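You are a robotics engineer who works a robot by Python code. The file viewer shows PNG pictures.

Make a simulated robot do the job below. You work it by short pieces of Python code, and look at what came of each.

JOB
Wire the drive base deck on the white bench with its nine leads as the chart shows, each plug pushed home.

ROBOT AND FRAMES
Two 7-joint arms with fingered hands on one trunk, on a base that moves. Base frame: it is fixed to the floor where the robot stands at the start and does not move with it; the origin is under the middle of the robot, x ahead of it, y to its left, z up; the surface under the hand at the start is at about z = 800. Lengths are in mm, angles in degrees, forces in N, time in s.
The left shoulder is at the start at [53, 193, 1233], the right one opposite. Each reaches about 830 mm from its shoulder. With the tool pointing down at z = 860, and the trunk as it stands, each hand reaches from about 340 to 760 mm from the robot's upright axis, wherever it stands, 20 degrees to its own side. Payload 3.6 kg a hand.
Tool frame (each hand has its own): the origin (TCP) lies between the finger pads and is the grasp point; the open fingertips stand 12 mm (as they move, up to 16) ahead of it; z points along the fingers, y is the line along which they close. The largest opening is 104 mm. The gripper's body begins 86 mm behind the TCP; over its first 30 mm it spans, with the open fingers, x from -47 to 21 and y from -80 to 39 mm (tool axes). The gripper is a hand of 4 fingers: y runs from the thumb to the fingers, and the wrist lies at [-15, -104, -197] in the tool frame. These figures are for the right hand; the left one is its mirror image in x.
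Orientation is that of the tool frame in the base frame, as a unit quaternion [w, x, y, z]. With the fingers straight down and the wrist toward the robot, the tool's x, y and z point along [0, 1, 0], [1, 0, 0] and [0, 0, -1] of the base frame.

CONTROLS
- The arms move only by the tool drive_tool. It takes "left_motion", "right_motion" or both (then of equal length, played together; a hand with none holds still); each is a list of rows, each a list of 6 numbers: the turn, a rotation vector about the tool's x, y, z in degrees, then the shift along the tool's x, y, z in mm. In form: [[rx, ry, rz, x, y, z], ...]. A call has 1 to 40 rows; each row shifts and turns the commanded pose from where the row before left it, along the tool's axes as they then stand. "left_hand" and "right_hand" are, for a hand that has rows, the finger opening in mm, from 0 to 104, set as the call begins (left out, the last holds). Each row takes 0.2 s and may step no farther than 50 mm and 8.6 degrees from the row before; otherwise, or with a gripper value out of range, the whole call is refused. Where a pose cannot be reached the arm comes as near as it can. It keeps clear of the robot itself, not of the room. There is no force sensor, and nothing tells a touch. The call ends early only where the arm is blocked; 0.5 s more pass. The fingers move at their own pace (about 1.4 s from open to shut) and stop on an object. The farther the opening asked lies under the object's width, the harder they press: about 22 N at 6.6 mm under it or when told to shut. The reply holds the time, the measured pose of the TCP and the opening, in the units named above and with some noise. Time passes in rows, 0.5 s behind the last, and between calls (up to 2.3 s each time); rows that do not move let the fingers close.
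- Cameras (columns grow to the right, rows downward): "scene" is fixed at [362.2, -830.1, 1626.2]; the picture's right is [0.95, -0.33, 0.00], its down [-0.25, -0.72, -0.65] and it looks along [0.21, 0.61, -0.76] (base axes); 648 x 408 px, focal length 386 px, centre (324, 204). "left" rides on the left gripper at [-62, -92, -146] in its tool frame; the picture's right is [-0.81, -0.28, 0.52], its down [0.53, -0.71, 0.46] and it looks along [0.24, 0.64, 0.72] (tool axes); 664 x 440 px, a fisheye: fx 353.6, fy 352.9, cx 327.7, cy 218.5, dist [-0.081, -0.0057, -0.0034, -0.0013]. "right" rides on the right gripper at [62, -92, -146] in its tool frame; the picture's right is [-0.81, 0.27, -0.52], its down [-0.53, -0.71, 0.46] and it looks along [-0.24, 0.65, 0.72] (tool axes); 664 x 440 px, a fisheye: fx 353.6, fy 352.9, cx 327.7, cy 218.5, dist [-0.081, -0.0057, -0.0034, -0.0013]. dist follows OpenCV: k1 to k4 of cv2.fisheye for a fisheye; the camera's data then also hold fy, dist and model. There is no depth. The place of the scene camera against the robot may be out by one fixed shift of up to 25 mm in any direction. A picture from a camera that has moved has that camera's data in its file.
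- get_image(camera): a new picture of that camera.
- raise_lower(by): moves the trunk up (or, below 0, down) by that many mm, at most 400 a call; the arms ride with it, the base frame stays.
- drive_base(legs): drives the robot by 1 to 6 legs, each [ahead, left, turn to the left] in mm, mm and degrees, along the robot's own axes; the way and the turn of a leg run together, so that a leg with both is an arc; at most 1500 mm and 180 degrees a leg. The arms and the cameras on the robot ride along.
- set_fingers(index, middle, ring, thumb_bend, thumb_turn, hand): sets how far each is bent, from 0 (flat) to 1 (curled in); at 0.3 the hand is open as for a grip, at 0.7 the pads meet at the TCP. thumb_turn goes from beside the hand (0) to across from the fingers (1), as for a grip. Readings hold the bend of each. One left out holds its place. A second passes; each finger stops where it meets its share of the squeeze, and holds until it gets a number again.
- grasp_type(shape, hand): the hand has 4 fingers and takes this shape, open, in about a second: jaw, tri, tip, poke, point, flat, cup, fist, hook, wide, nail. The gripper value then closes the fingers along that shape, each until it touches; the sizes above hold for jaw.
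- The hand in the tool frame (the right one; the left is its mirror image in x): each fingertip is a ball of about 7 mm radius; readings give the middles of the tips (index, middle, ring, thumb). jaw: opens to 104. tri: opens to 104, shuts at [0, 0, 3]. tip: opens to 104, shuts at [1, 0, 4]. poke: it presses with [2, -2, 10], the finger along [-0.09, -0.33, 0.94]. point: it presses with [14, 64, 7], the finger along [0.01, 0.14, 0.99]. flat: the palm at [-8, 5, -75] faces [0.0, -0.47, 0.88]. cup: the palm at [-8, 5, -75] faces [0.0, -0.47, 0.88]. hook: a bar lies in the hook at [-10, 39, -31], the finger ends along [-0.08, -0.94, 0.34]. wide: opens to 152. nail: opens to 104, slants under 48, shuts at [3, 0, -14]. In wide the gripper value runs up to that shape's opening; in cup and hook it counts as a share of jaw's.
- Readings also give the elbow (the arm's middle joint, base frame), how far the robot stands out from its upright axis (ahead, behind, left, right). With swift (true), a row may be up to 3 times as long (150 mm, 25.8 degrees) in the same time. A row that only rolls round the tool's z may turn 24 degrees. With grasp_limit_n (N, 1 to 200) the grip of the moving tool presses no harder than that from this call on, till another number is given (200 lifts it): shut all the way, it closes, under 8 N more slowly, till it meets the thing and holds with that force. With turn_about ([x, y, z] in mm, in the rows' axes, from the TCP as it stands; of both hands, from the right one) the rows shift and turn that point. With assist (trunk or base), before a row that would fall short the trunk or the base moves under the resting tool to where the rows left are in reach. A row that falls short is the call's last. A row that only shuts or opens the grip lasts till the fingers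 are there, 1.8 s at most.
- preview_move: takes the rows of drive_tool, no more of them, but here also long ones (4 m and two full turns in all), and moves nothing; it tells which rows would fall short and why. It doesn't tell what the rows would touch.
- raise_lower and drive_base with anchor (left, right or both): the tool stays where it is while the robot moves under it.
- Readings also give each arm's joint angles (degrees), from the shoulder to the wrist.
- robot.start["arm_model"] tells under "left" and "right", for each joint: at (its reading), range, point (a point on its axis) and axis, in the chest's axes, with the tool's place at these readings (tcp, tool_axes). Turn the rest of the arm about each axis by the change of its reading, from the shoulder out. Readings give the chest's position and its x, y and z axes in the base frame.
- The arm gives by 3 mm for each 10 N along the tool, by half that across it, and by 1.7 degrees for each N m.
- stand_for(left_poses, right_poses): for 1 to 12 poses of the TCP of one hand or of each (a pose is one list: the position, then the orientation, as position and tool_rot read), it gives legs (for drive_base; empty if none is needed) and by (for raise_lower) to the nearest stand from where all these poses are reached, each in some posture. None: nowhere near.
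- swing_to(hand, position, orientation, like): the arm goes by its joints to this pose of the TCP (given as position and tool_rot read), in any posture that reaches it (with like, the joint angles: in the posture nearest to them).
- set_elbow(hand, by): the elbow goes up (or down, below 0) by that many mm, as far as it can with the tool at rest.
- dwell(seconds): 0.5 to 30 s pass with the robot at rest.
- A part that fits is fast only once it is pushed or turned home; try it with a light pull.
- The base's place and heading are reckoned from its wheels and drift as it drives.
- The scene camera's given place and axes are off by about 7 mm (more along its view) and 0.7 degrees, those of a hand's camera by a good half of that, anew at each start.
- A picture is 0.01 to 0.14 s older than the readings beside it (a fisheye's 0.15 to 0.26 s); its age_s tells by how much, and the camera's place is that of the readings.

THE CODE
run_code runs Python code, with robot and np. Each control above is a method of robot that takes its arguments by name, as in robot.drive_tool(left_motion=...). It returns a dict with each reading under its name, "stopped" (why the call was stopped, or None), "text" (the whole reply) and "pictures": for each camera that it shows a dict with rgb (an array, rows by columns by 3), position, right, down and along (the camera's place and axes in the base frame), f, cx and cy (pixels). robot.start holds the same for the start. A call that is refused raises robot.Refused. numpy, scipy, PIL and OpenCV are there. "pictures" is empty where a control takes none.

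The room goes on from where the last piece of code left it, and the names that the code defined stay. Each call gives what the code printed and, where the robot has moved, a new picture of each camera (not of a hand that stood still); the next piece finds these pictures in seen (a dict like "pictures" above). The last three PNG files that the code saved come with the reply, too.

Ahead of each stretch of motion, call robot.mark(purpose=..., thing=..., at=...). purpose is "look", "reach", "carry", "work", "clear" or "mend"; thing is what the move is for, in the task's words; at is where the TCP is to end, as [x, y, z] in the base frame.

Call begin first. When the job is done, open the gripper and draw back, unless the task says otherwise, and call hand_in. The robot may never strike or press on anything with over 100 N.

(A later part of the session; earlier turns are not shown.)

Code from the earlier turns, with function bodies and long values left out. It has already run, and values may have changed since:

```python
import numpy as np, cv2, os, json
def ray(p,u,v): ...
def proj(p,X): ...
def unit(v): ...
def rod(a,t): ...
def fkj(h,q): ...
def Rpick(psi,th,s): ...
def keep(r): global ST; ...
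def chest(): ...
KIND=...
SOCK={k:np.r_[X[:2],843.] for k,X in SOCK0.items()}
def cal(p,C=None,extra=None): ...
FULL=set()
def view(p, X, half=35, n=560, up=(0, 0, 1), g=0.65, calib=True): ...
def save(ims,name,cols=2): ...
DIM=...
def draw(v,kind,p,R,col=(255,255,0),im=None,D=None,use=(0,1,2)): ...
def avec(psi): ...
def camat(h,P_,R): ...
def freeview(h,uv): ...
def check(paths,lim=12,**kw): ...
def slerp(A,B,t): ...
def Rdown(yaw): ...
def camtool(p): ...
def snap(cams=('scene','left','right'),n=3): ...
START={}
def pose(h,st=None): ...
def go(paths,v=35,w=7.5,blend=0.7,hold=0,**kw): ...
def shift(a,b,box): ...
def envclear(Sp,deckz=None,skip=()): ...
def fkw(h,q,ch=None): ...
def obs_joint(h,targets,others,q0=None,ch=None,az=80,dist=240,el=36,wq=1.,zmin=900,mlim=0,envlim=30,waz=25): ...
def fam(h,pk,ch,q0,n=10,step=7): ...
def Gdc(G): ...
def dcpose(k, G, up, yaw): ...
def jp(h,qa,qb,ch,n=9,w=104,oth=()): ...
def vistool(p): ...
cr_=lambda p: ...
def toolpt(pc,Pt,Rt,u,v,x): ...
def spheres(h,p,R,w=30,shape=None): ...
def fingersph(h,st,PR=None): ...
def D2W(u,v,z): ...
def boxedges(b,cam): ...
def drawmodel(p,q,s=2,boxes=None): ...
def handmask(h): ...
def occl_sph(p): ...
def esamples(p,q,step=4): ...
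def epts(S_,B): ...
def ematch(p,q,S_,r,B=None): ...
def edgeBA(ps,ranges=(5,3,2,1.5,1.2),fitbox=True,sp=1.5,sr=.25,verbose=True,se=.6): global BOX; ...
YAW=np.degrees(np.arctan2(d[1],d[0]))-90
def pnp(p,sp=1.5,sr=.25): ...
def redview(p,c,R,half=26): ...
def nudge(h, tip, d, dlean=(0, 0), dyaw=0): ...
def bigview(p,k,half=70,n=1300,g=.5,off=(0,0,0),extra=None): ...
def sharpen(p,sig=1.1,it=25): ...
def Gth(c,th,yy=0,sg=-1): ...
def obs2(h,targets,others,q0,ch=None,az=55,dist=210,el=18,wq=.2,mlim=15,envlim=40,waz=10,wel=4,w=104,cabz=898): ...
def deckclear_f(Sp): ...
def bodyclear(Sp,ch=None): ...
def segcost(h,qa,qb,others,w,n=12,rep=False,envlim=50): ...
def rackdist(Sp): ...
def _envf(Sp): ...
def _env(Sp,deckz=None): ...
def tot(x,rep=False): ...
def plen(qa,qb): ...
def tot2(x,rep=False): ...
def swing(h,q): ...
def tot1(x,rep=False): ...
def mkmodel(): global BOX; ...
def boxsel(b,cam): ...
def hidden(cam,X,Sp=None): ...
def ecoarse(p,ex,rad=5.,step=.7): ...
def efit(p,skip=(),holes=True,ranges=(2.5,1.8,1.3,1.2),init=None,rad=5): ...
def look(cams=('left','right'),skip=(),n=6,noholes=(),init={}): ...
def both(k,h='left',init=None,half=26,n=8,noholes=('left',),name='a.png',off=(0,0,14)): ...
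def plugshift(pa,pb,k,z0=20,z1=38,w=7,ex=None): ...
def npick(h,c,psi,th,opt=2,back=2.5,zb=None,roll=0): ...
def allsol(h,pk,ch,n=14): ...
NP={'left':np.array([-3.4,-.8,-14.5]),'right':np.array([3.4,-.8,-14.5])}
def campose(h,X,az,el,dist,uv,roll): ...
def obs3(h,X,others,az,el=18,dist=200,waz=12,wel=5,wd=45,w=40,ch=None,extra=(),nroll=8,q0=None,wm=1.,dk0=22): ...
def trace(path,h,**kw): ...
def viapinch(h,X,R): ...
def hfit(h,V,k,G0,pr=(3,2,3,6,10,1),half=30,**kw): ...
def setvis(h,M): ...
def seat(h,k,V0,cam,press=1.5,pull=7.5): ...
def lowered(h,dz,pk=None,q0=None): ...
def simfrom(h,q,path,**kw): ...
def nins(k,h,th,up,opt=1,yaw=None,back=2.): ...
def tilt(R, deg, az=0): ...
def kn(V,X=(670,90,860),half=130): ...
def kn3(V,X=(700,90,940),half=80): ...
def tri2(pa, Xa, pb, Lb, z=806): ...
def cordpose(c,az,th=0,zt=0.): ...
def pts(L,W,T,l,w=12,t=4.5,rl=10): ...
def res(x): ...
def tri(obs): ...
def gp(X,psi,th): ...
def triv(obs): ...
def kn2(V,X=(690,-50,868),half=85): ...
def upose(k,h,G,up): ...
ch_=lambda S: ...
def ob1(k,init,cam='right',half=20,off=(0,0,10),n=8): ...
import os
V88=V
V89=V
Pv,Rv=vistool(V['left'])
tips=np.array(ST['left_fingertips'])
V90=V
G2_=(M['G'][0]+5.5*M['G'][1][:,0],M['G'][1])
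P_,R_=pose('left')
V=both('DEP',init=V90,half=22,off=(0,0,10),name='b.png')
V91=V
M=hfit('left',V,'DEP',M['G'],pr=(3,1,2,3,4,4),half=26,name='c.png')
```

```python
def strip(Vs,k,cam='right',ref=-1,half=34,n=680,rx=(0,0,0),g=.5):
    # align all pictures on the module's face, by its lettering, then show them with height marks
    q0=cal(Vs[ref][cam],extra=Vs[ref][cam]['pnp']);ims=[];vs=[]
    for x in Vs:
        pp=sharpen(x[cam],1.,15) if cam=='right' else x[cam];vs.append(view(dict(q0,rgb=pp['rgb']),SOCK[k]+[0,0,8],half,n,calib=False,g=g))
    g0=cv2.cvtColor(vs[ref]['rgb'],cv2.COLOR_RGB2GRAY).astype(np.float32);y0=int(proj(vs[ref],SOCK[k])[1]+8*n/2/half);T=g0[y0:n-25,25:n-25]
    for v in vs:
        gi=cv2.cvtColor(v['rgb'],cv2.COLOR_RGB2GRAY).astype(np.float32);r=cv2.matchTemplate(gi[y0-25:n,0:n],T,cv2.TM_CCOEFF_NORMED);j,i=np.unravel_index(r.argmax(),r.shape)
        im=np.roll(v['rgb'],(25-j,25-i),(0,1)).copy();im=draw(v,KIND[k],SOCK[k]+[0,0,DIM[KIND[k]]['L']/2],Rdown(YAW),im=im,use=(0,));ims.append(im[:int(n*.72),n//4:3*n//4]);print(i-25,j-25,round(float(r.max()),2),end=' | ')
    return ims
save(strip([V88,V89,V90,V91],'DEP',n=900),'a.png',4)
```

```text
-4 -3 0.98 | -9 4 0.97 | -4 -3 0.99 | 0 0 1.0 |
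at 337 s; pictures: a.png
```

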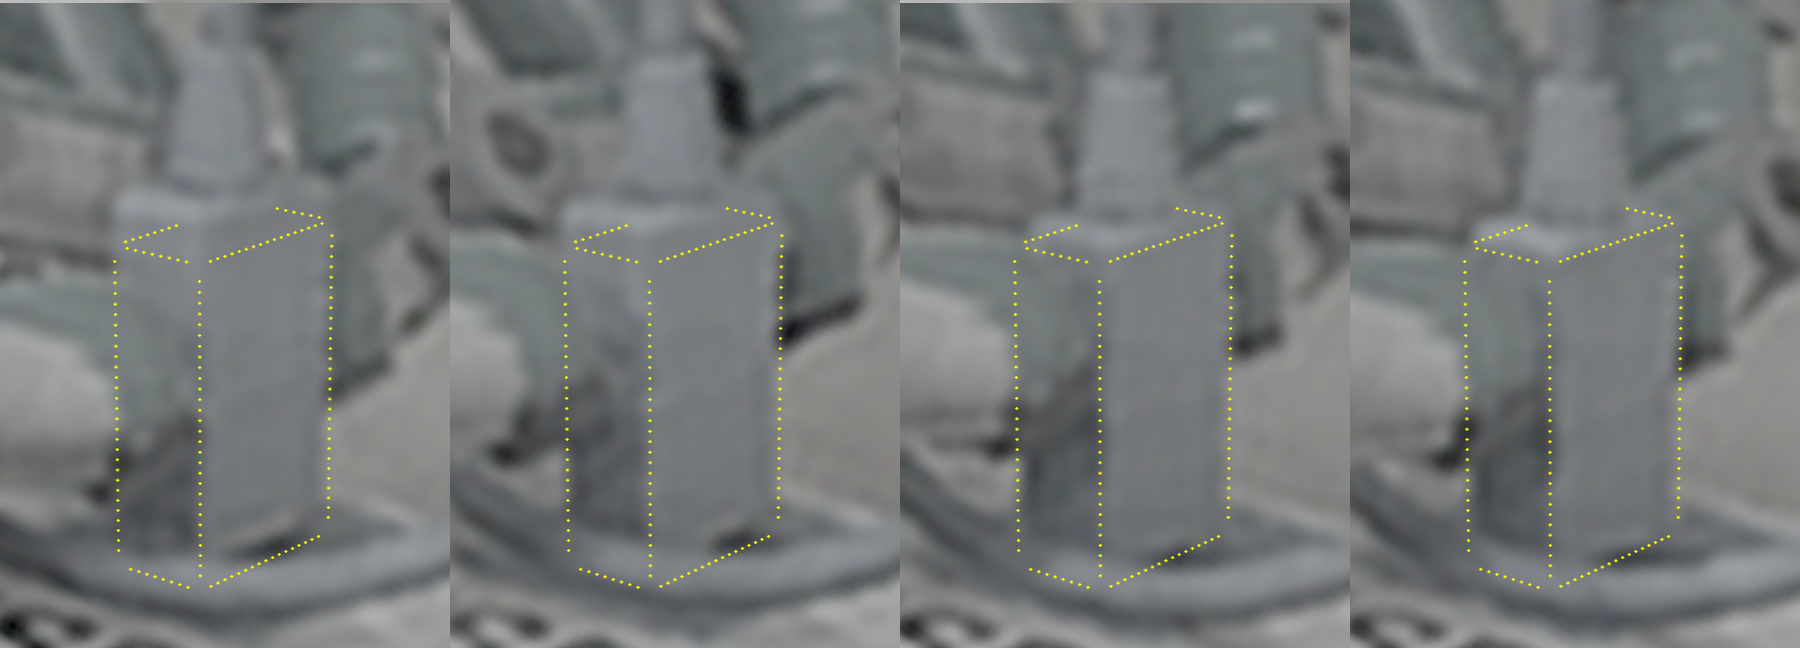

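```python
def seat2(h,k,V0,cam,press=2.,past=2.5,n=900):
    P_,R_=pose(h);go({h:[(P_+[0,0,-press],R_)]},v=1.5);Va=snap((cam,),8)
    zm=ST[h+'_position'][2]+DZ[h];go({h:[(np.r_[P_[:2],zm+past],R_)]},v=3.5,hold=1);Vb=snap((cam,),8)
    save(strip([V0,Va,Vb],k,cam,ref=0,n=n),'a.png',3);return Va,Vb
DZ={'left':0.,'right':0.}
Va,Vb=seat2('left','DEP',V91,'right')
```

```text
left at [ 792.6 -179.   842.1] err [1.95 0.22 7.96] 0.44 deg w 11.2 q [ 50.  12.  -4.  67.  56. -58.   3.] elbow [403.3, -34.2, 974.7] t 338.2
left at [ 791.4 -178.1  843.7] err [ 0.75  1.12 -0.9 ] 0.70 deg w 10.1 q [ 50.  13.  -4.  68.  55. -59.   4.] elbow [403.9, -37.9, 970.9] t 339.6
0 0 1.0 | 0 0 1.0 | -10 5 0.99 |
at 340 s; pictures: scene, a.png
```

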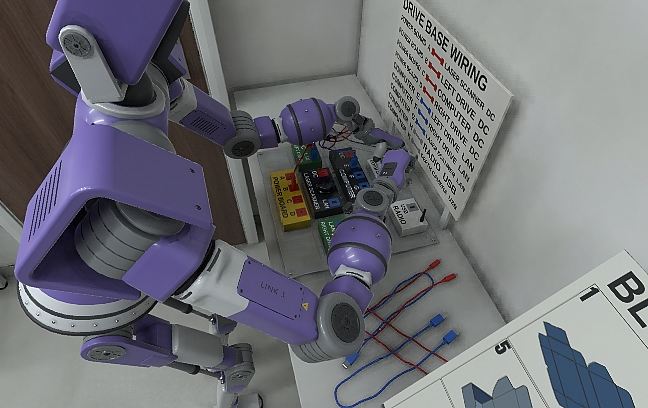

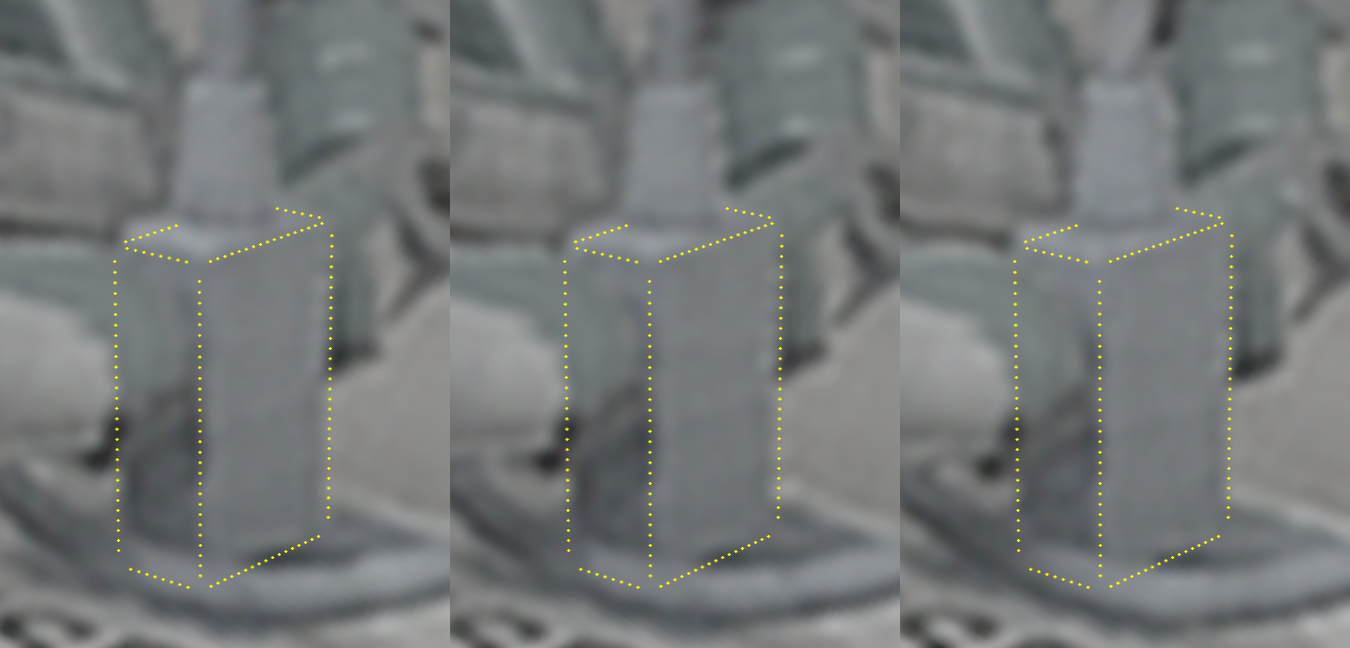

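```python
FULL.add('DEP');mkmodel()
robot.mark(purpose='clear',thing='grey USB plug in DEPTH CAMERA',at=[780,-130,900])
keep(robot.drive_tool(left_motion=[[0]*6]*2,left_hand=24))
P_,R_=pose('left');pl=(np.array([735,175,900.]),Rpick(90,0,-1))
wp=[(P_+[-2,14,16],R_),(P_+[-12,45,70],R_),(np.array([750,20,965.]),slerp(R_,pl[1],.6)),pl]
ok=check({'left':wp},lim=5,v=30)
if ok: go({'left':wp},v=30)
V=snap(('left','right'),12);V92=V;efit(V['right'],init=V91['right']['pnp'])
save(strip([V91,V92],'DEP',n=900),'b.png',2)
save([view(sharpen(V['left'],.8,8),[725,70,815],105,1400,g=.55,up=(1,0,0))],'a.png',1)
```

```text
left max err 0.1 q end [ 47.  45.   1.  76.  48. -69. -11.] elbow [ 355.  119. 1043.] wrist [ 631.  190. 1097.]
  clear {'left': 168, 'door': 77, 'back': 46, 'chart': 6, 'poster': 559, 'bench': 44, 'deck': 2} q6 max 81 worst elbow y 185
rows 17 between arms 67
left at [735.4 175.5 896.1] err [ 0.4  0.5 -3.9] 0.94 deg w 24.7 q [ 48.  46.  -1.  74.  50. -68. -12.] elbow [356.4, 121.1, 1047.1] t 344.5
right 2 535 med 0.27 [ 0.13 -0.2   0.02  0.11  3.5   1.2 ] sd [0.13 0.1  0.17]
9 0 0.96 | 0 0 1.0 |
at 345 s; pictures: scene, left, b.png, a.png
```

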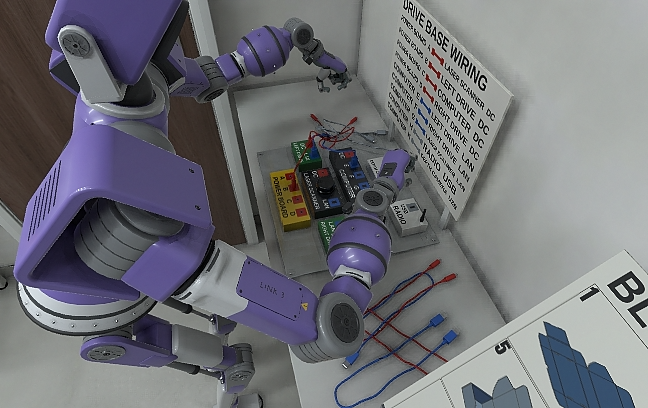

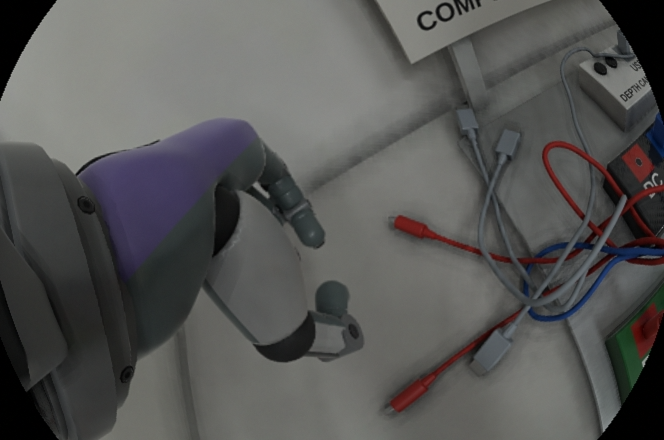

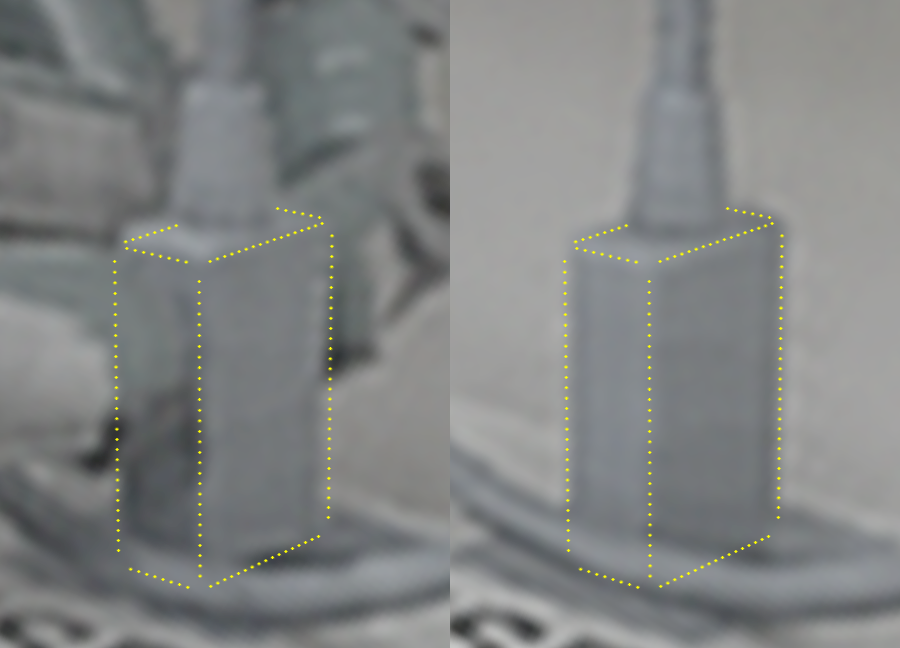

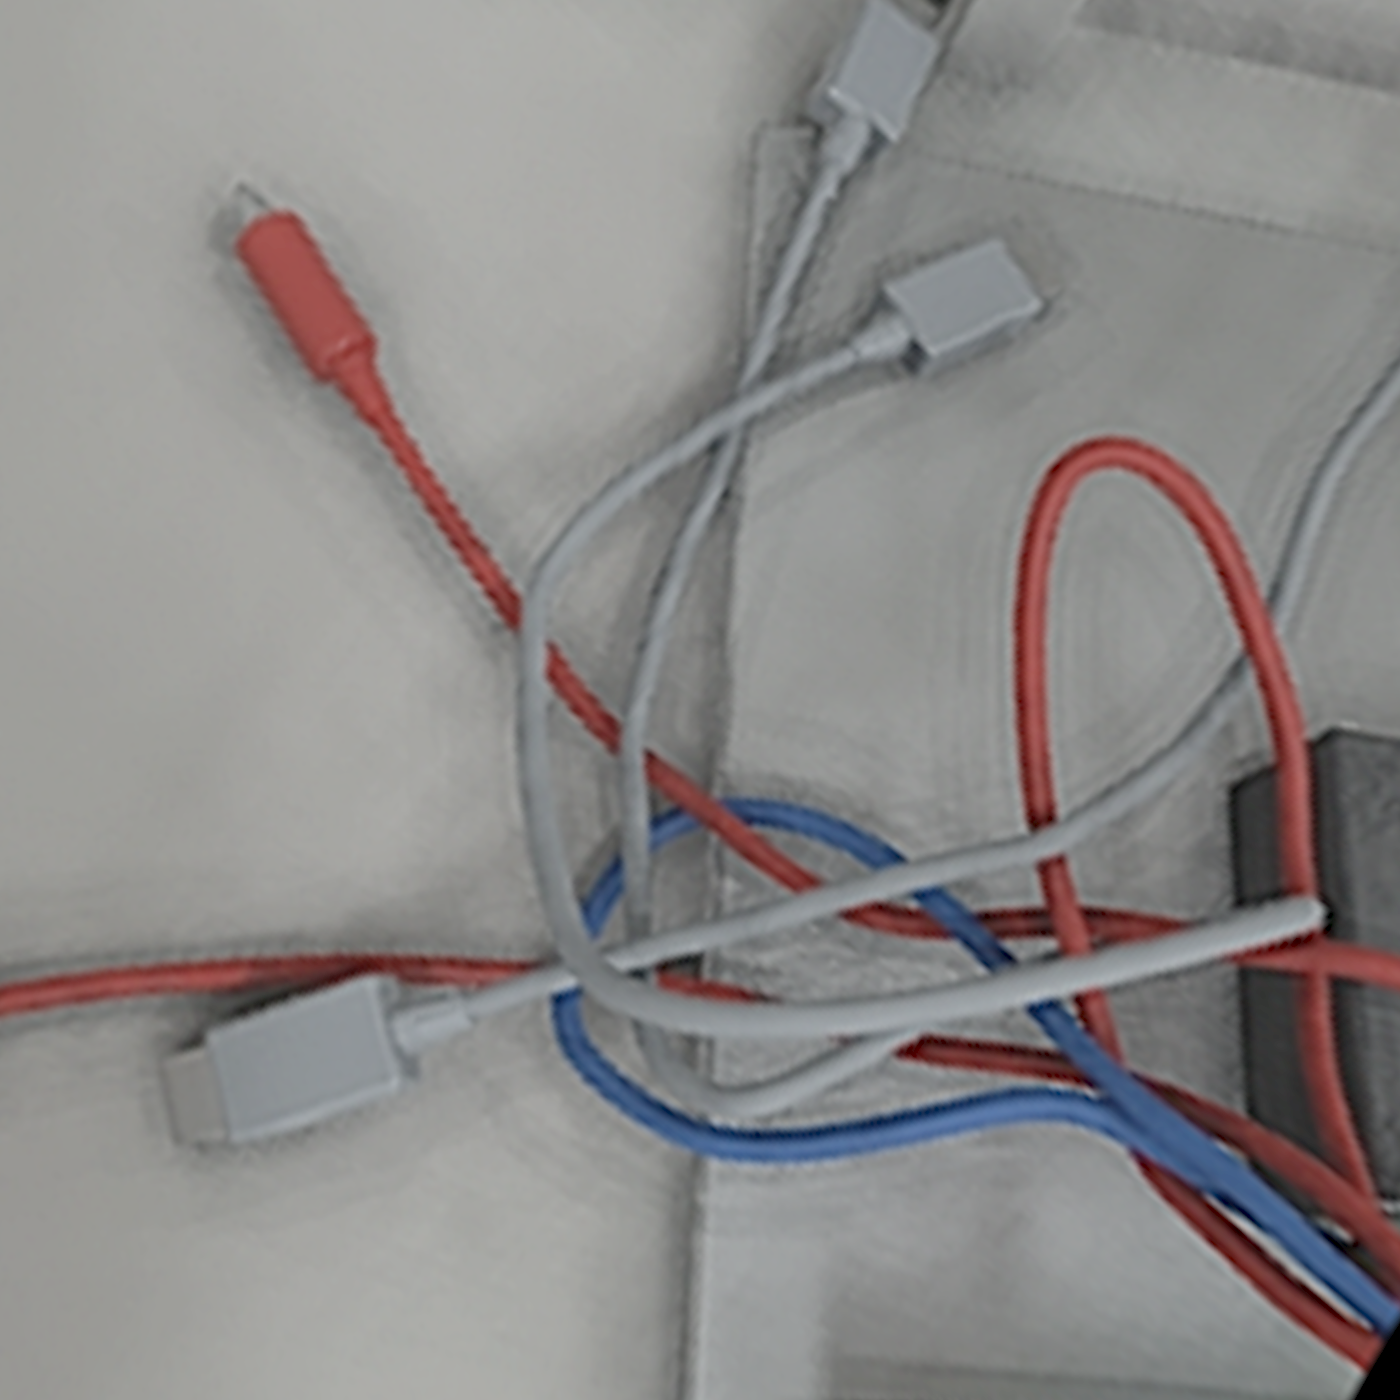

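```python
V=snap(('scene','right'),24);V93=V
X=[700,10,850];save([view(sharpen(V['scene'],.7,10),X,95,900,g=.8),view(sharpen(V['right'],1.,20),X,95,900,g=.5)],'a.png',2)
save([view(sharpen(V92['left'],.8,10),[680,10,850],55,1000,g=.5,up=(1,0,0))],'b.png',1)
```

```text
at 345 s; pictures: a.png, b.png
```

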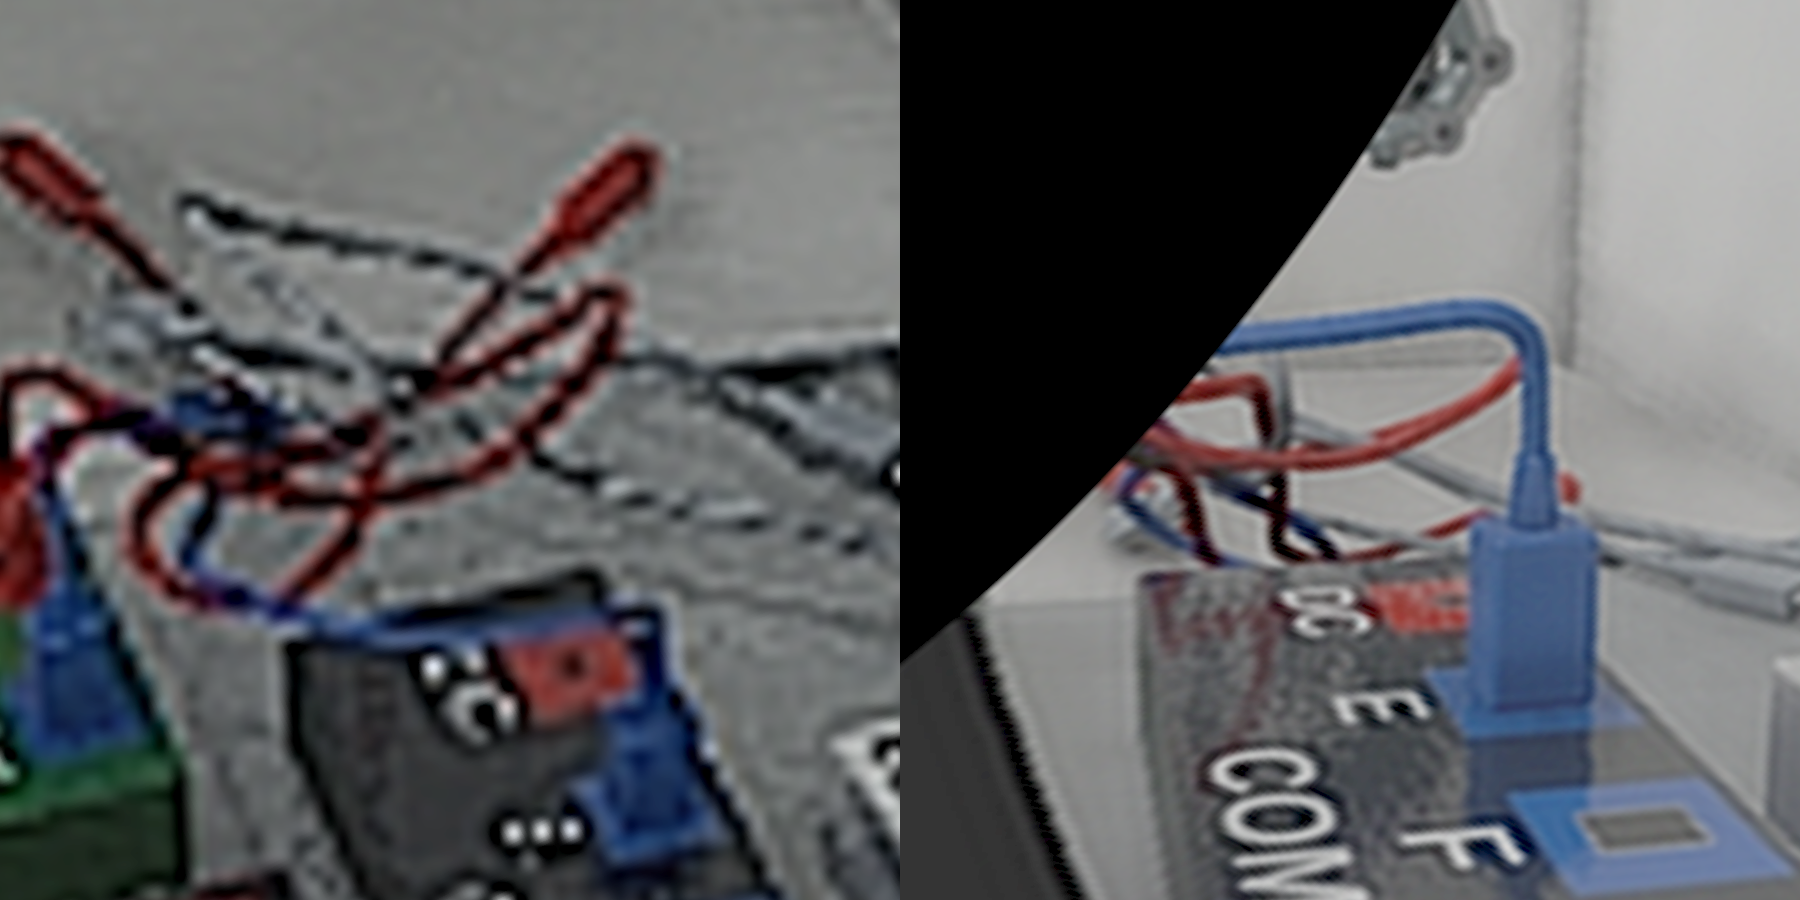

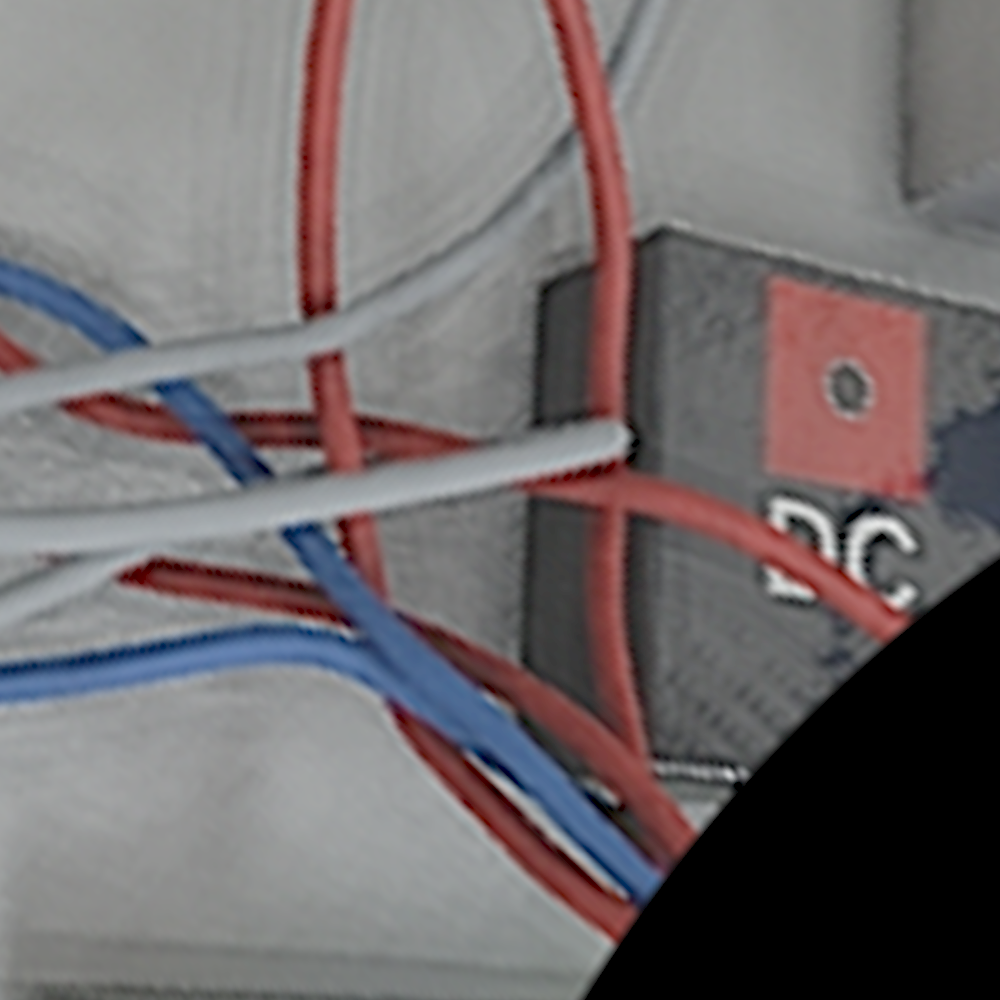

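```python
va=view(sharpen(V92['left'],.8,8),[770,-50,825],100,900,g=.5,up=(1,0,0));vb=view(sharpen(V93['right'],1.,20),[765,-70,835],90,900,g=.5);save([va,vb],'a.png',2)
```

```text
at 345 s; pictures: a.png
```

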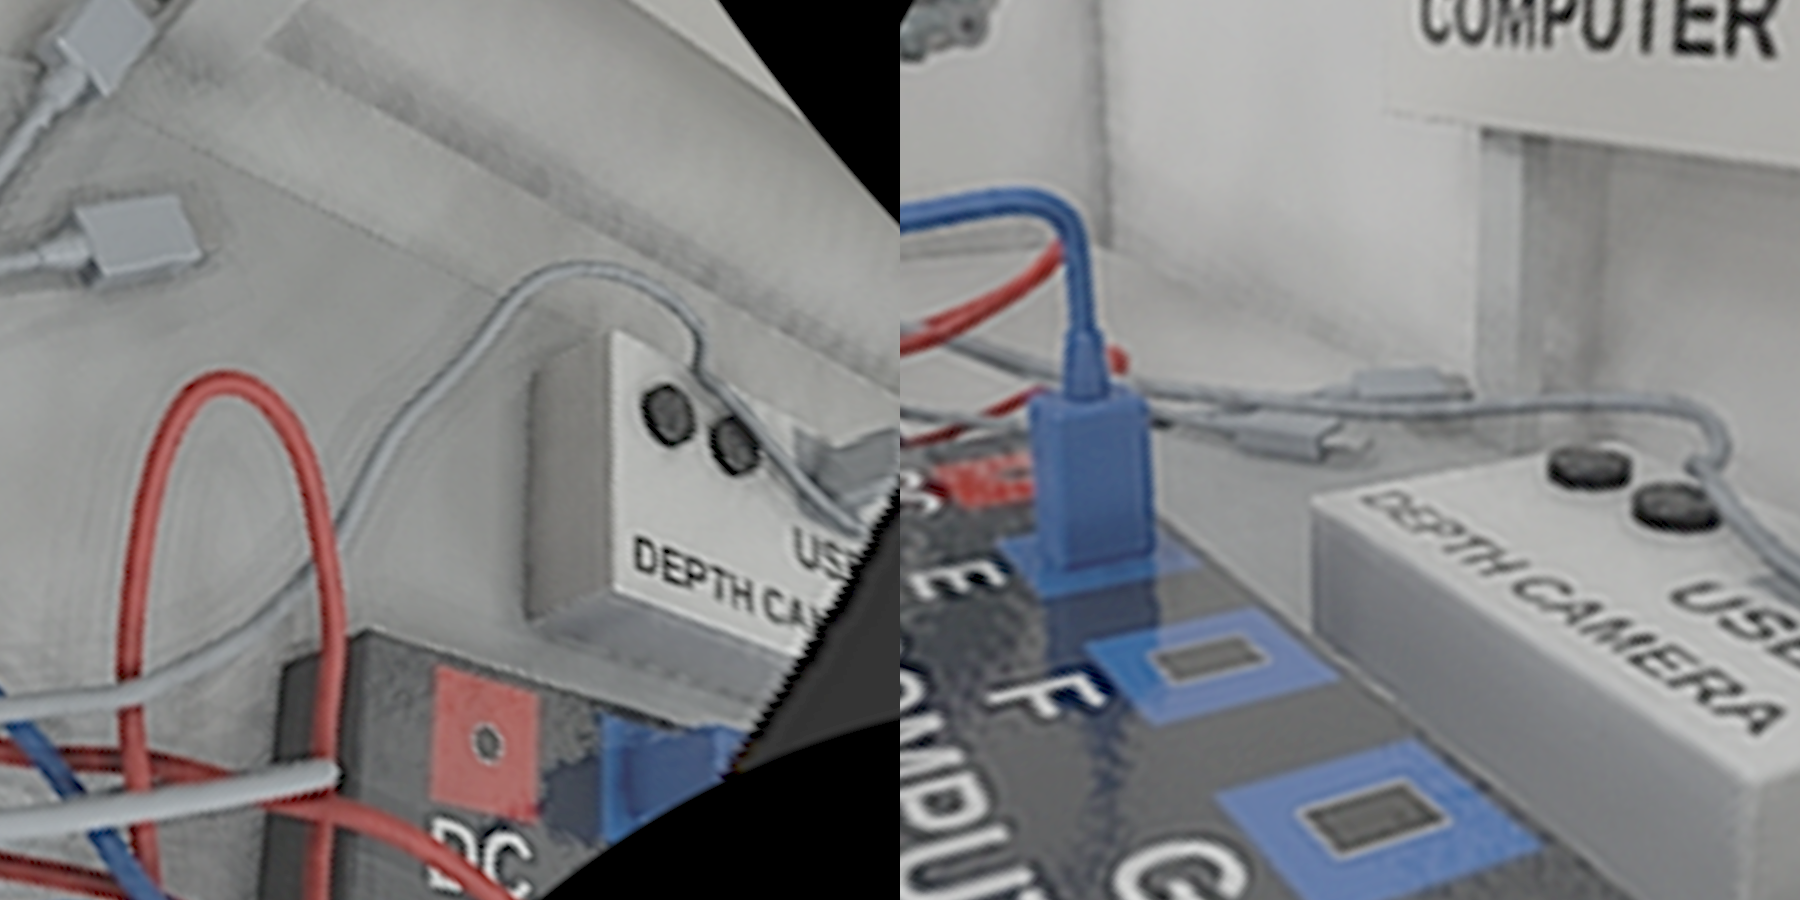

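```python
def tricord(va,Pa,vb,Lb,s0=100,s1=400):
    Lb=np.array(Lb,float);t=np.linspace(0,len(Lb)-1,400);L=np.c_[np.interp(t,range(len(Lb)),Lb[:,0]),np.interp(t,range(len(Lb)),Lb[:,1])];out=[]
    for ua in Pa:
        d=unit(ray(va,*ua));S=np.arange(s0,s1,.25);U=proj(vb,va['position']+S[:,None]*d);e=np.linalg.norm(U[:,None]-L[None],axis=2).min(1);i=e.argmin();out.append(np.r_[va['position']+d*S[i],e[i]])
    return np.array(out).round(1)
print(tricord(va,[(130,697),(230,640),(330,545),(400,420),(470,345),(560,270),(680,300)],vb,[(-60,300),(10,325),(100,365),(230,385),(350,398),(480,407),(600,405),(720,400),(800,415)]))
print('ring tip',triv([(va,228,382),(view(V93['scene'],[700,10,850],95,900),610,293)]))
vs_=view(V93['scene'],[700,10,850],95,900)
print('left strand',tricord(va,[(135,550),(130,697),(140,800)],vs_,[(200,470),(380,430),(440,385),(520,340),(600,293)]))
print('right strand',tricord(va,[(318,520),(335,650),(322,800)],vs_,[(620,310),(590,375),(520,450),(440,487),(330,495),(220,480)]))
```

```text
[[ 694.    33.5  854.5    0.7]
 [ 708.    14.3  848.8    0.3]
 [ 732.8   -9.5  840.9    1. ]
 [ 766.7  -28.8  835.7    0.8]
 [ 791.7  -48.3  834.7    0.7]
 [ 820.   -74.   837.5    0.5]
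 [ 822.  -109.4  843.3    2.6]]
ring tip (array([744.5,  27.3, 866.1]), [[-0.0, 1.0], [0.0, -0.0]])
left strand [[718.5  33.7 851.2   0.5]
 [696.5  29.5 845.7   0.4]
 [680.8  26.4 846.1   0.8]]
right strand [[727.5   5.9 861.1   0.4]
 [707.8  -2.2 855.2   0.5]
 [683.1  -1.9 853.5   0.1]]
at 345 s; pictures: none, as the robot has not moved
```

```python
def Rfront(az,th,h='right'):
    # fingers point toward azimuth az, th below the horizontal, index side down; tool y is horizontal
    z=np.cos(np.radians(th))*avec(az)+np.sin(np.radians(th))*np.array([0,0,-1.]);y=avec(az+(90 if h=='right' else -90));return np.c_[np.cross(y,z),y,z]
ch=chest()
for k in('K','H','RAD'):
    for th in (45,55):
        R=Rfront(YAW,th);pk=(SOCK[k]+[0,0,17]-R@[0,0,3.5],R);print(k,th,envclear(spheres('right',*pk,8)[2:]),allsol('right',pk,ch))
R=Rfront(0,50);wR=(np.array([625,-310,935.]),R);trace({'right':[wR]},'right');c_=camat('right',*wR)
print(c_['position'],[(proj(c_,X).round(),round(freeview('right',proj(c_,X)))) for X in ([700,20,850],[750,-30,830],[690,110,810])])
pk=cordpose([768,-30,835.7],38,0,-1);hv=(pk[0]+[0,0,40],pk[1]);P_,R_=pose('left')
path={'left':[((P_+hv[0])/2+[0,0,70],slerp(R_,hv[1],.5)),(hv[0]+[0,0,30],hv[1]),hv],'right':[wR]};trace({'left':path['left']},'left');print(check(path))
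```

```text
K 45 {'left': 634, 'door': 593, 'back': 191, 'chart': 149, 'poster': 313, 'bench': 58, 'deck': 20} m37 [49, 25, -53, 107, 22, -48, -42] e[378, -598, 974] c56 | m7 [41, 19, -44, 107, -157, 51, 127] e[352, -570, 951] c76
K 55 {'left': 634, 'door': 598, 'back': 182, 'chart': 140, 'poster': 311, 'bench': 61, 'deck': 23} m40 [59, 27, -61, 104, 35, -50, -35] e[418, -609, 1007] c41 | m17 [48, 19, -45, 104, -147, 58, 130] e[382, -572, 967] c75
H 45 {'left': 590, 'door': 553, 'back': 190, 'chart': 148, 'poster': 357, 'bench': 58, 'deck': 20} m42 [58, 22, -65, 102, 16, -47, -28] e[416, -579, 992] c74 | m2 [43, 12, -46, 102, -162, 52, 128] e[361, -532, 947] c72
H 55 {'left': 590, 'door': 558, 'back': 182, 'chart': 139, 'poster': 355, 'bench': 61, 'deck': 23} m44 [63, 21, -65, 99, 31, -51, -30] e[437, -576, 1008] c76 | m3 [94, 24, -105, 99, -155, 35, -169] e[513, -588, 1131] c71
RAD 45 {'left': 650, 'door': 649, 'back': 96, 'chart': 54, 'poster': 293, 'bench': 58, 'deck': 16} m41 [56, 18, -45, 86, 38, -44, -63] e[416, -565, 987] c75 | m4 [113, 17, -136, 86, 160, 21, -109] e[536, -563, 1213] c76
RAD 55 {'left': 650, 'door': 655, 'back': 87, 'chart': 45, 'poster': 291, 'bench': 61, 'deck': 14} m50 [81, 27, -79, 81, 57, -33, -42] e[484, -603, 1081] c59 | m38 [71, 24, -63, 81, -126, 42, 129] e[464, -590, 1044] c61
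    [ 65.  25. -70.  88. -36. -18.  57.] 0.0 [ 440. -597. 1022.]
    [ 67.  26. -72.  90. -34. -18.  56.] 0.0 [ 443. -603. 1027.]
    [ 74.  32. -81.  97. -25. -23.  52.] 0.1 [ 454. -629. 1058.]
    [ 82.  36. -91. 104. -16. -26.  46.] 0.1 [ 463. -650. 1093.]
    [ 90.  39. -99. 111.  -8. -29.  41.] 0.1 [ 470. -664. 1127.]
    [  98.   41. -107.  117.   -0.  -32.   35.] 0.0 [ 475. -673. 1159.]
    [ 106.   42. -114.  123.    7.  -35.   29.] 0.0 [ 479. -677. 1188.]
    [ 112.   42. -119.  127.   13.  -37.   25.] 0.0 [ 482. -677. 1212.]
    [ 112.   42. -119.  128.   14.  -38.   24.] 0.1 [ 482. -677. 1216.]
    [ 112.   42. -119.  128.   14.  -38.   24.] 0.1 [ 482. -677. 1216.]
[ 483.66 -402.   1006.99] [(array([352., 113.]), -67), (array([340., 163.]), -55), (array([340.,  85.]), -55)]
    [ 47.  46.  -0.  76.  49. -68. -10.] 0.1 [ 354.  121. 1045.]
    [ 47.  46.  -0.  77.  48. -69.  -9.] 0.1 [ 354.  121. 1044.]
    [ 47.  45.  -2.  83.  42. -72.   2.] 0.0 [ 357.  116. 1039.]
    [ 49.  42.  -4.  89.  35. -77.  13.] 0.1 [ 365.  106. 1035.]
    [ 51.  40.  -7.  94.  29. -83.  22.] 0.0 [ 379.   94. 1032.]
    [ 53.  36. -10.  96.  22. -88.  30.] 0.0 [ 392.   77. 1025.]
    [ 54.  32. -13.  96.  15. -90.  37.] 0.0 [ 401.   55. 1015.]
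    [ 55.  27. -17.  95.   8. -92.  44.] 0.0 [ 410.   31. 1006.]
    [ 55.  23. -20.  92.   2. -93.  50.] 0.0 [417.   8. 999.]
    [ 54.  21. -21.  89.  -0. -90.  53.] 0.0 [412.   2. 993.]
    [ 54.  21. -21.  89.  -0. -90.  53.] 0.0 [411.   1. 992.]
    [ 54.  21. -21.  89.  -0. -90.  53.] 0.0 [411.   1. 992.]
left max err 0.1 q end [ 54.  21. -21.  89.  -0. -90.  53.] elbow [411.   1. 992.] wrist [ 676.  -82. 1072.]
  clear {'left': 173, 'door': 77, 'back': 83, 'chart': 39, 'poster': 573, 'bench': 77, 'deck': 39} q6 max 93 worst elbow y 185
right max err 0.1 q end [ 112.   42. -119.  128.   14.  -38.   24.] elbow [ 482. -677. 1215.] wrist [ 510. -415. 1096.]
  clear {'left': 610, 'door': 611, 'back': 83, 'chart': 41, 'poster': -17, 'bench': 92, 'deck': 54} q6 max 38 worst elbow y -695
rows 10 between arms 142
NOT OK: every row is in reach
False
at 345 s; pictures: scene
```

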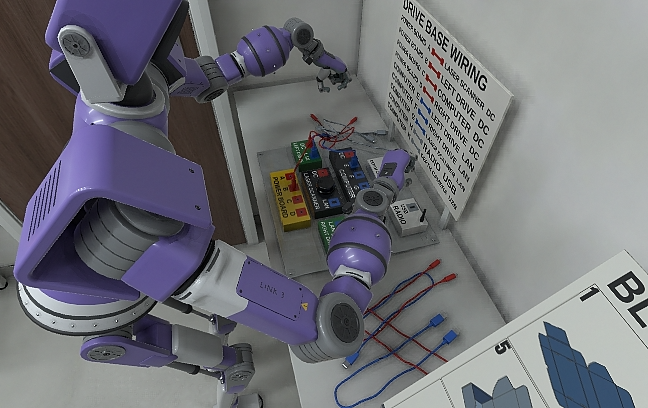

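```python
q0=lowered('right',-75);print(q0.round(),fkj('right',q0)[2][3])
Rr=pose('right')[1];print(Rr.round(2))
for Rw,Pw in ((rod([0,0,1],np.radians(22))@Rr,[670,-275,935.]),(rod([0,0,1],np.radians(10))@Rr,[660,-290,935.])):
    wR=(np.array(Pw),Rw);c_=camat('right',*wR);print(c_['position'].round(),[(proj(c_,X).round(),round(freeview('right',proj(c_,X)))) for X in ([700,20,850],[750,-30,830],[690,110,810])],envclear(spheres('right',*wR,40)))
    q1=simfrom('right',q0,{'right':[wR]})
    START['right']=wR;print(' then');simfrom('right',q1,{'right':[(np.array([690,-245,935.]),Rfront(0,50))]});START.pop('right')
```

```text
[ 43.   7. -31.  88.  41. -20. -53.] [ 249.89 -216.28 -211.69]
[[-0.59  0.27  0.76]
 [ 0.65  0.72  0.24]
 [-0.48  0.63 -0.6 ]]
[ 533. -397.  935.] [(array([193., 172.]), 92), (array([201., 228.]), 84), (array([168., 156.]), 116)] {'left': 654, 'door': 623, 'back': 200, 'chart': 159, 'poster': 220, 'bench': 106, 'deck': 68}
    [ 43.   7. -31.  88.  41. -20. -53.] 0.3 [ 365. -512.  946.]
    [ 43.   8. -31.  89.  42. -20. -53.] 0.1 [ 365. -517.  946.]
    [ 43.  15. -36.  94.  50. -19. -54.] 0.1 [ 362. -554.  951.]
    [ 44.  25. -42.  99.  61. -17. -57.] 0.3 [ 361. -600.  966.]
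    [ 48.  34. -50. 104.  79. -12. -66.] 0.2 [ 367. -645.  994.]
    [ 49.  39. -52. 106.  99. -13. -84.] 0.1 [ 362. -667. 1007.]
    [ 48.  39. -51. 107. 100. -14. -85.] 0.2 [ 359. -668. 1006.]
arm env 14
 then
    [ 48.  39. -51. 107. 100. -14. -85.] 0.2 [ 359. -668. 1006.]
    [ 49.  40. -53. 107.  98. -13. -83.] 0.1 [ 364. -670. 1011.]
    [ 56.  41. -60. 109.  71. -13. -54.] 0.2 [ 384. -675. 1028.]
    [ 54.  37. -54. 111.  56. -25. -46.] 0.0 [ 384. -657. 1013.]
    [ 55.  34. -53. 112.  48. -35. -41.] 0.1 [ 394. -642. 1009.]
    [ 58.  30. -53. 112.  42. -44. -39.] 0.0 [ 409. -626. 1010.]
    [ 61.  27. -55. 111.  38. -52. -37.] 0.0 [ 425. -610. 1014.]
    [ 63.  25. -57. 110.  36. -58. -37.] 0.0 [ 438. -596. 1018.]
    [ 64.  24. -57. 110.  35. -59. -36.] 0.0 [ 440. -594. 1019.]
arm env -5
[ 501. -380.  935.] [(array([173., 134.]), 94), (array([182., 190.]), 103), (array([146., 115.]), 75)] {'left': 669, 'door': 630, 'back': 208, 'chart': 166, 'poster': 231, 'bench': 106, 'deck': 69}
    [ 43.   7. -31.  88.  41. -20. -53.] 0.0 [ 366. -511.  946.]
    [ 42.   8. -31.  89.  41. -20. -53.] 0.1 [ 363. -515.  945.]
    [ 39.  12. -31.  96.  43. -22. -53.] 0.0 [ 345. -538.  941.]
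    [ 35.  17. -32. 103.  46. -22. -52.] 0.0 [ 326. -566.  940.]
    [ 32.  23. -32. 110.  50. -22. -52.] 0.0 [ 307. -595.  944.]
    [ 29.  28. -33. 115.  53. -21. -53.] 0.0 [ 292. -621.  952.]
    [ 29.  29. -33. 116.  53. -21. -53.] 0.1 [ 289. -625.  953.]
arm env 72
 then
    [ 29.  29. -33. 116.  53. -21. -53.] 0.1 [ 289. -625.  953.]
    [ 29.  29. -32. 116.  52. -22. -53.] 0.1 [ 290. -624.  953.]
    [ 31.  26. -32. 116.  48. -30. -51.] 0.0 [ 302. -612.  950.]
    [ 35.  24. -33. 116.  43. -39. -50.] 0.0 [ 321. -601.  950.]
    [ 39.  22. -35. 116.  39. -47. -49.] 0.0 [ 342. -591.  954.]
    [ 44.  20. -38. 115.  36. -54. -49.] 0.0 [ 365. -580.  960.]
    [ 49.  18. -41. 113.  34. -61. -49.] 0.0 [ 388. -568.  969.]
    [ 53.  16. -43. 110.  33. -66. -49.] 0.0 [ 406. -557.  977.]
    [ 53.  16. -44. 110.  33. -67. -49.] 0.0 [ 408. -555.  978.]
arm env 72
at 345 s; pictures: none, as the robot has not moved
```

```python
robot.mark(purpose='reach',thing='grey USB lead (cord beside the depth camera)',at=[768,-30,836])
keep(robot.set_elbow(hand='right',by=-75));START.pop('right',None);print(np.round(ST['right_joint angles']),ST['right_elbow'])
keep(robot.grasp_type(shape='tip',hand='left'))
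path={'left':[((P_+hv[0])/2+[0,0,70],slerp(R_,hv[1],.5)),(hv[0]+[0,0,30],hv[1]),hv],'right':[wR]};ok=check(path,v=25)
if ok: go(path,v=25,left_hand=24,right_hand=34)
V=snap(('left','right'),10);V94=V
va=view(sharpen(V['left'],.8,8),[768,-30,836],45,800,g=.5);vb=view(sharpen(V['right'],1.,15),[740,-10,845],90,800,g=.5)
for v in (va,vb): cv2.drawMarker(v['rgb'],tuple(int(x) for x in proj(v,[768,-30,835.7])),(0,255,255),cv2.MARKER_CROSS,16,1)
save([va,vb],'a.png',2)
```

```text
[ 45.  10. -36.  88.  35. -17. -42.] [374.1, -523.4, 950.8]
left max err 0.1 q end [ 53.  21. -21.  89.  -0. -90.  53.] elbow [411.   1. 992.] wrist [ 676.  -82. 1072.]
  clear {'left': 172, 'door': 77, 'back': 68, 'chart': 24, 'poster': 573, 'bench': 60, 'deck': 17} q6 max 93 worst elbow y 185
right max err 0.1 q end [ 33.  34. -39. 116.  45. -16. -41.] elbow [ 303. -645.  968.] wrist [ 516. -450.  995.]
  clear {'left': 610, 'door': 628, 'back': 80, 'chart': 38, 'poster': 71, 'bench': 73, 'deck': 53} q6 max 19 worst elbow y -704
rows 13 between arms 129
left at [769.7 -30.5 874. ] err [ 1.7 -0.5 -0.7] 0.85 deg w 22.7 q [ 54.  21. -20.  88.  -0. -89.  52.] elbow [412.9, -0.7, 992.3] t 351.0
right at [ 659.6 -290.9  936. ] err [-0.4 -0.9  1. ] 0.45 deg w 32.5 q [ 32.  34. -38. 116.  46. -17. -42.] elbow [301.2, -644.2, 965.6] t 351.0
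at 351 s; pictures: scene, right, left, a.png
```

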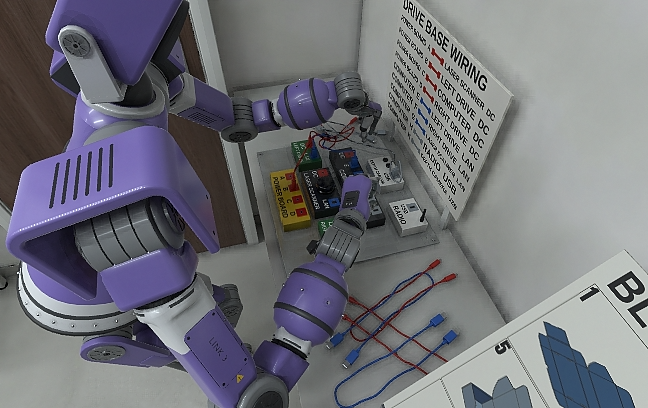

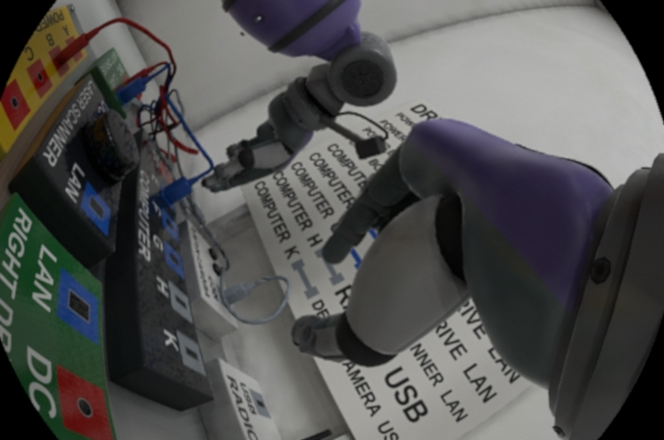

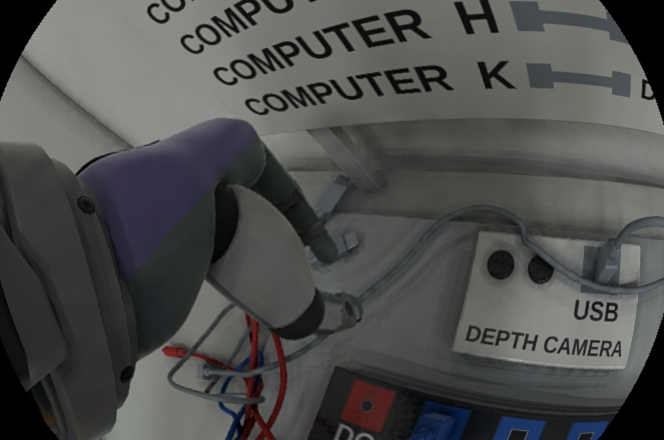

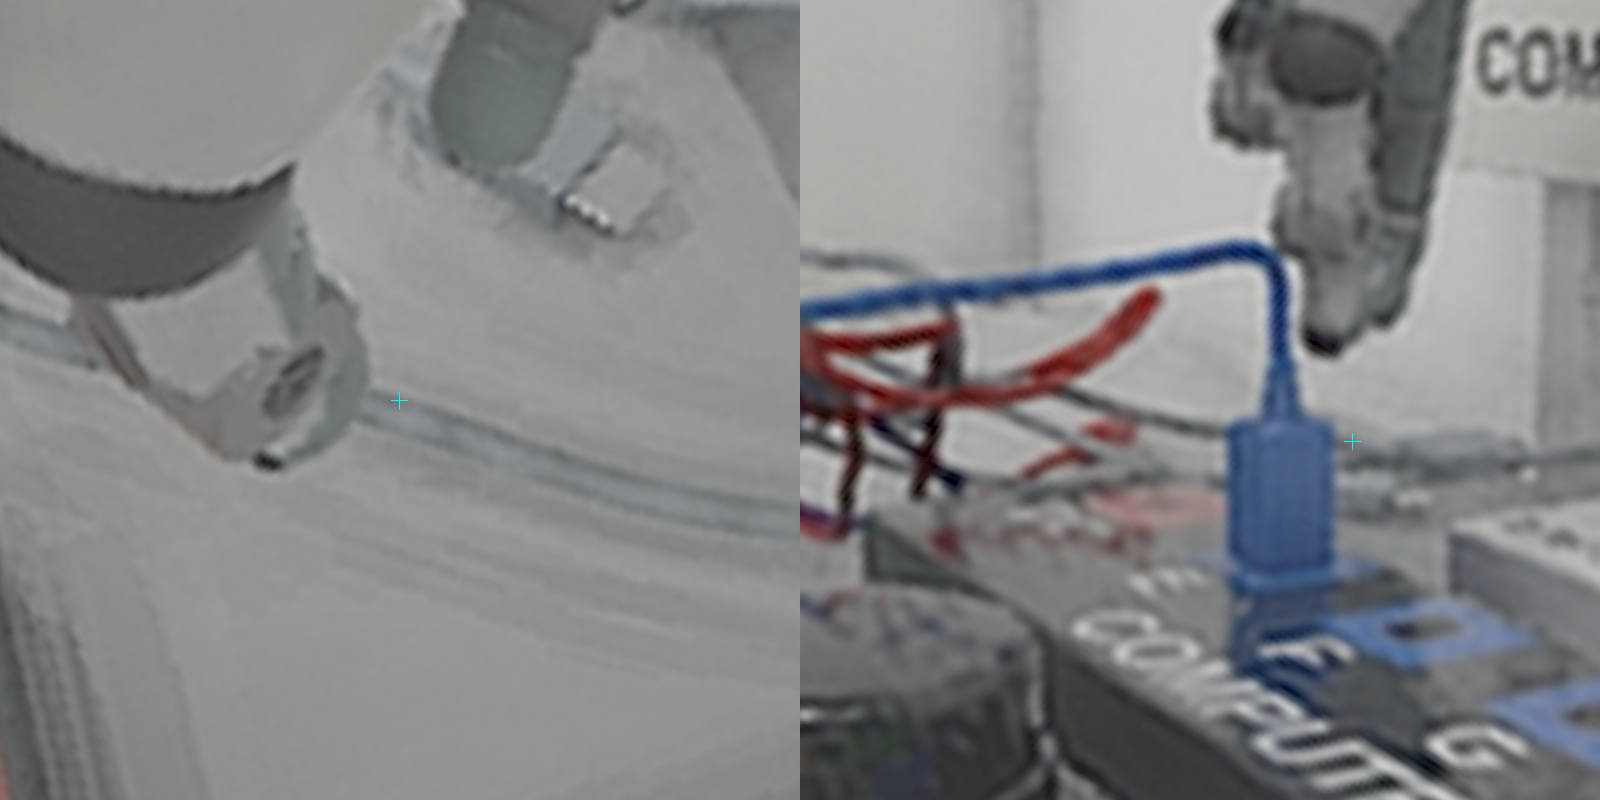

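```python
save([view(sharpen(V94['left'],.8,8),[690,35,850],55,900,g=.5)],'b.png',1)
START['left']=camtool(V94['left'])
pk=cordpose([767,-30.5,834],38,0,-1)
go({'left':[pk]},v=14)
keep(robot.drive_tool(left_motion=[[0]*6]*3,left_hand=0))
robot.mark(purpose='work',thing='grey USB lead: draw its plug through the red loop',at=[750,-215,900])
go({'left':[cordpose([772,-55,850],34,0,-1),cordpose([765,-120,885],25,0,-1)]},v=12)
V=snap(('scene','right'),6);V95=V
kn2(V,(710,10,850),90)
```

```text
left at [766.8 -29.7 833. ] err [-0.2  0.8  0. ] 0.15 deg w 22.7 q [ 51.  20. -21.  84.  -3. -83.  54.] elbow [400.1, -6.4, 982.4] t 352.4
left at [ 765.3 -120.3  884.4] err [ 0.3 -0.3  0.4] 0.19 deg w 0.3 q [ 54.  15. -25.  92.  -1. -90.  47.] elbow [415.2, -34.5, 984.7] t 357.1
at 357 s; pictures: scene, left, b.png, a.png
```

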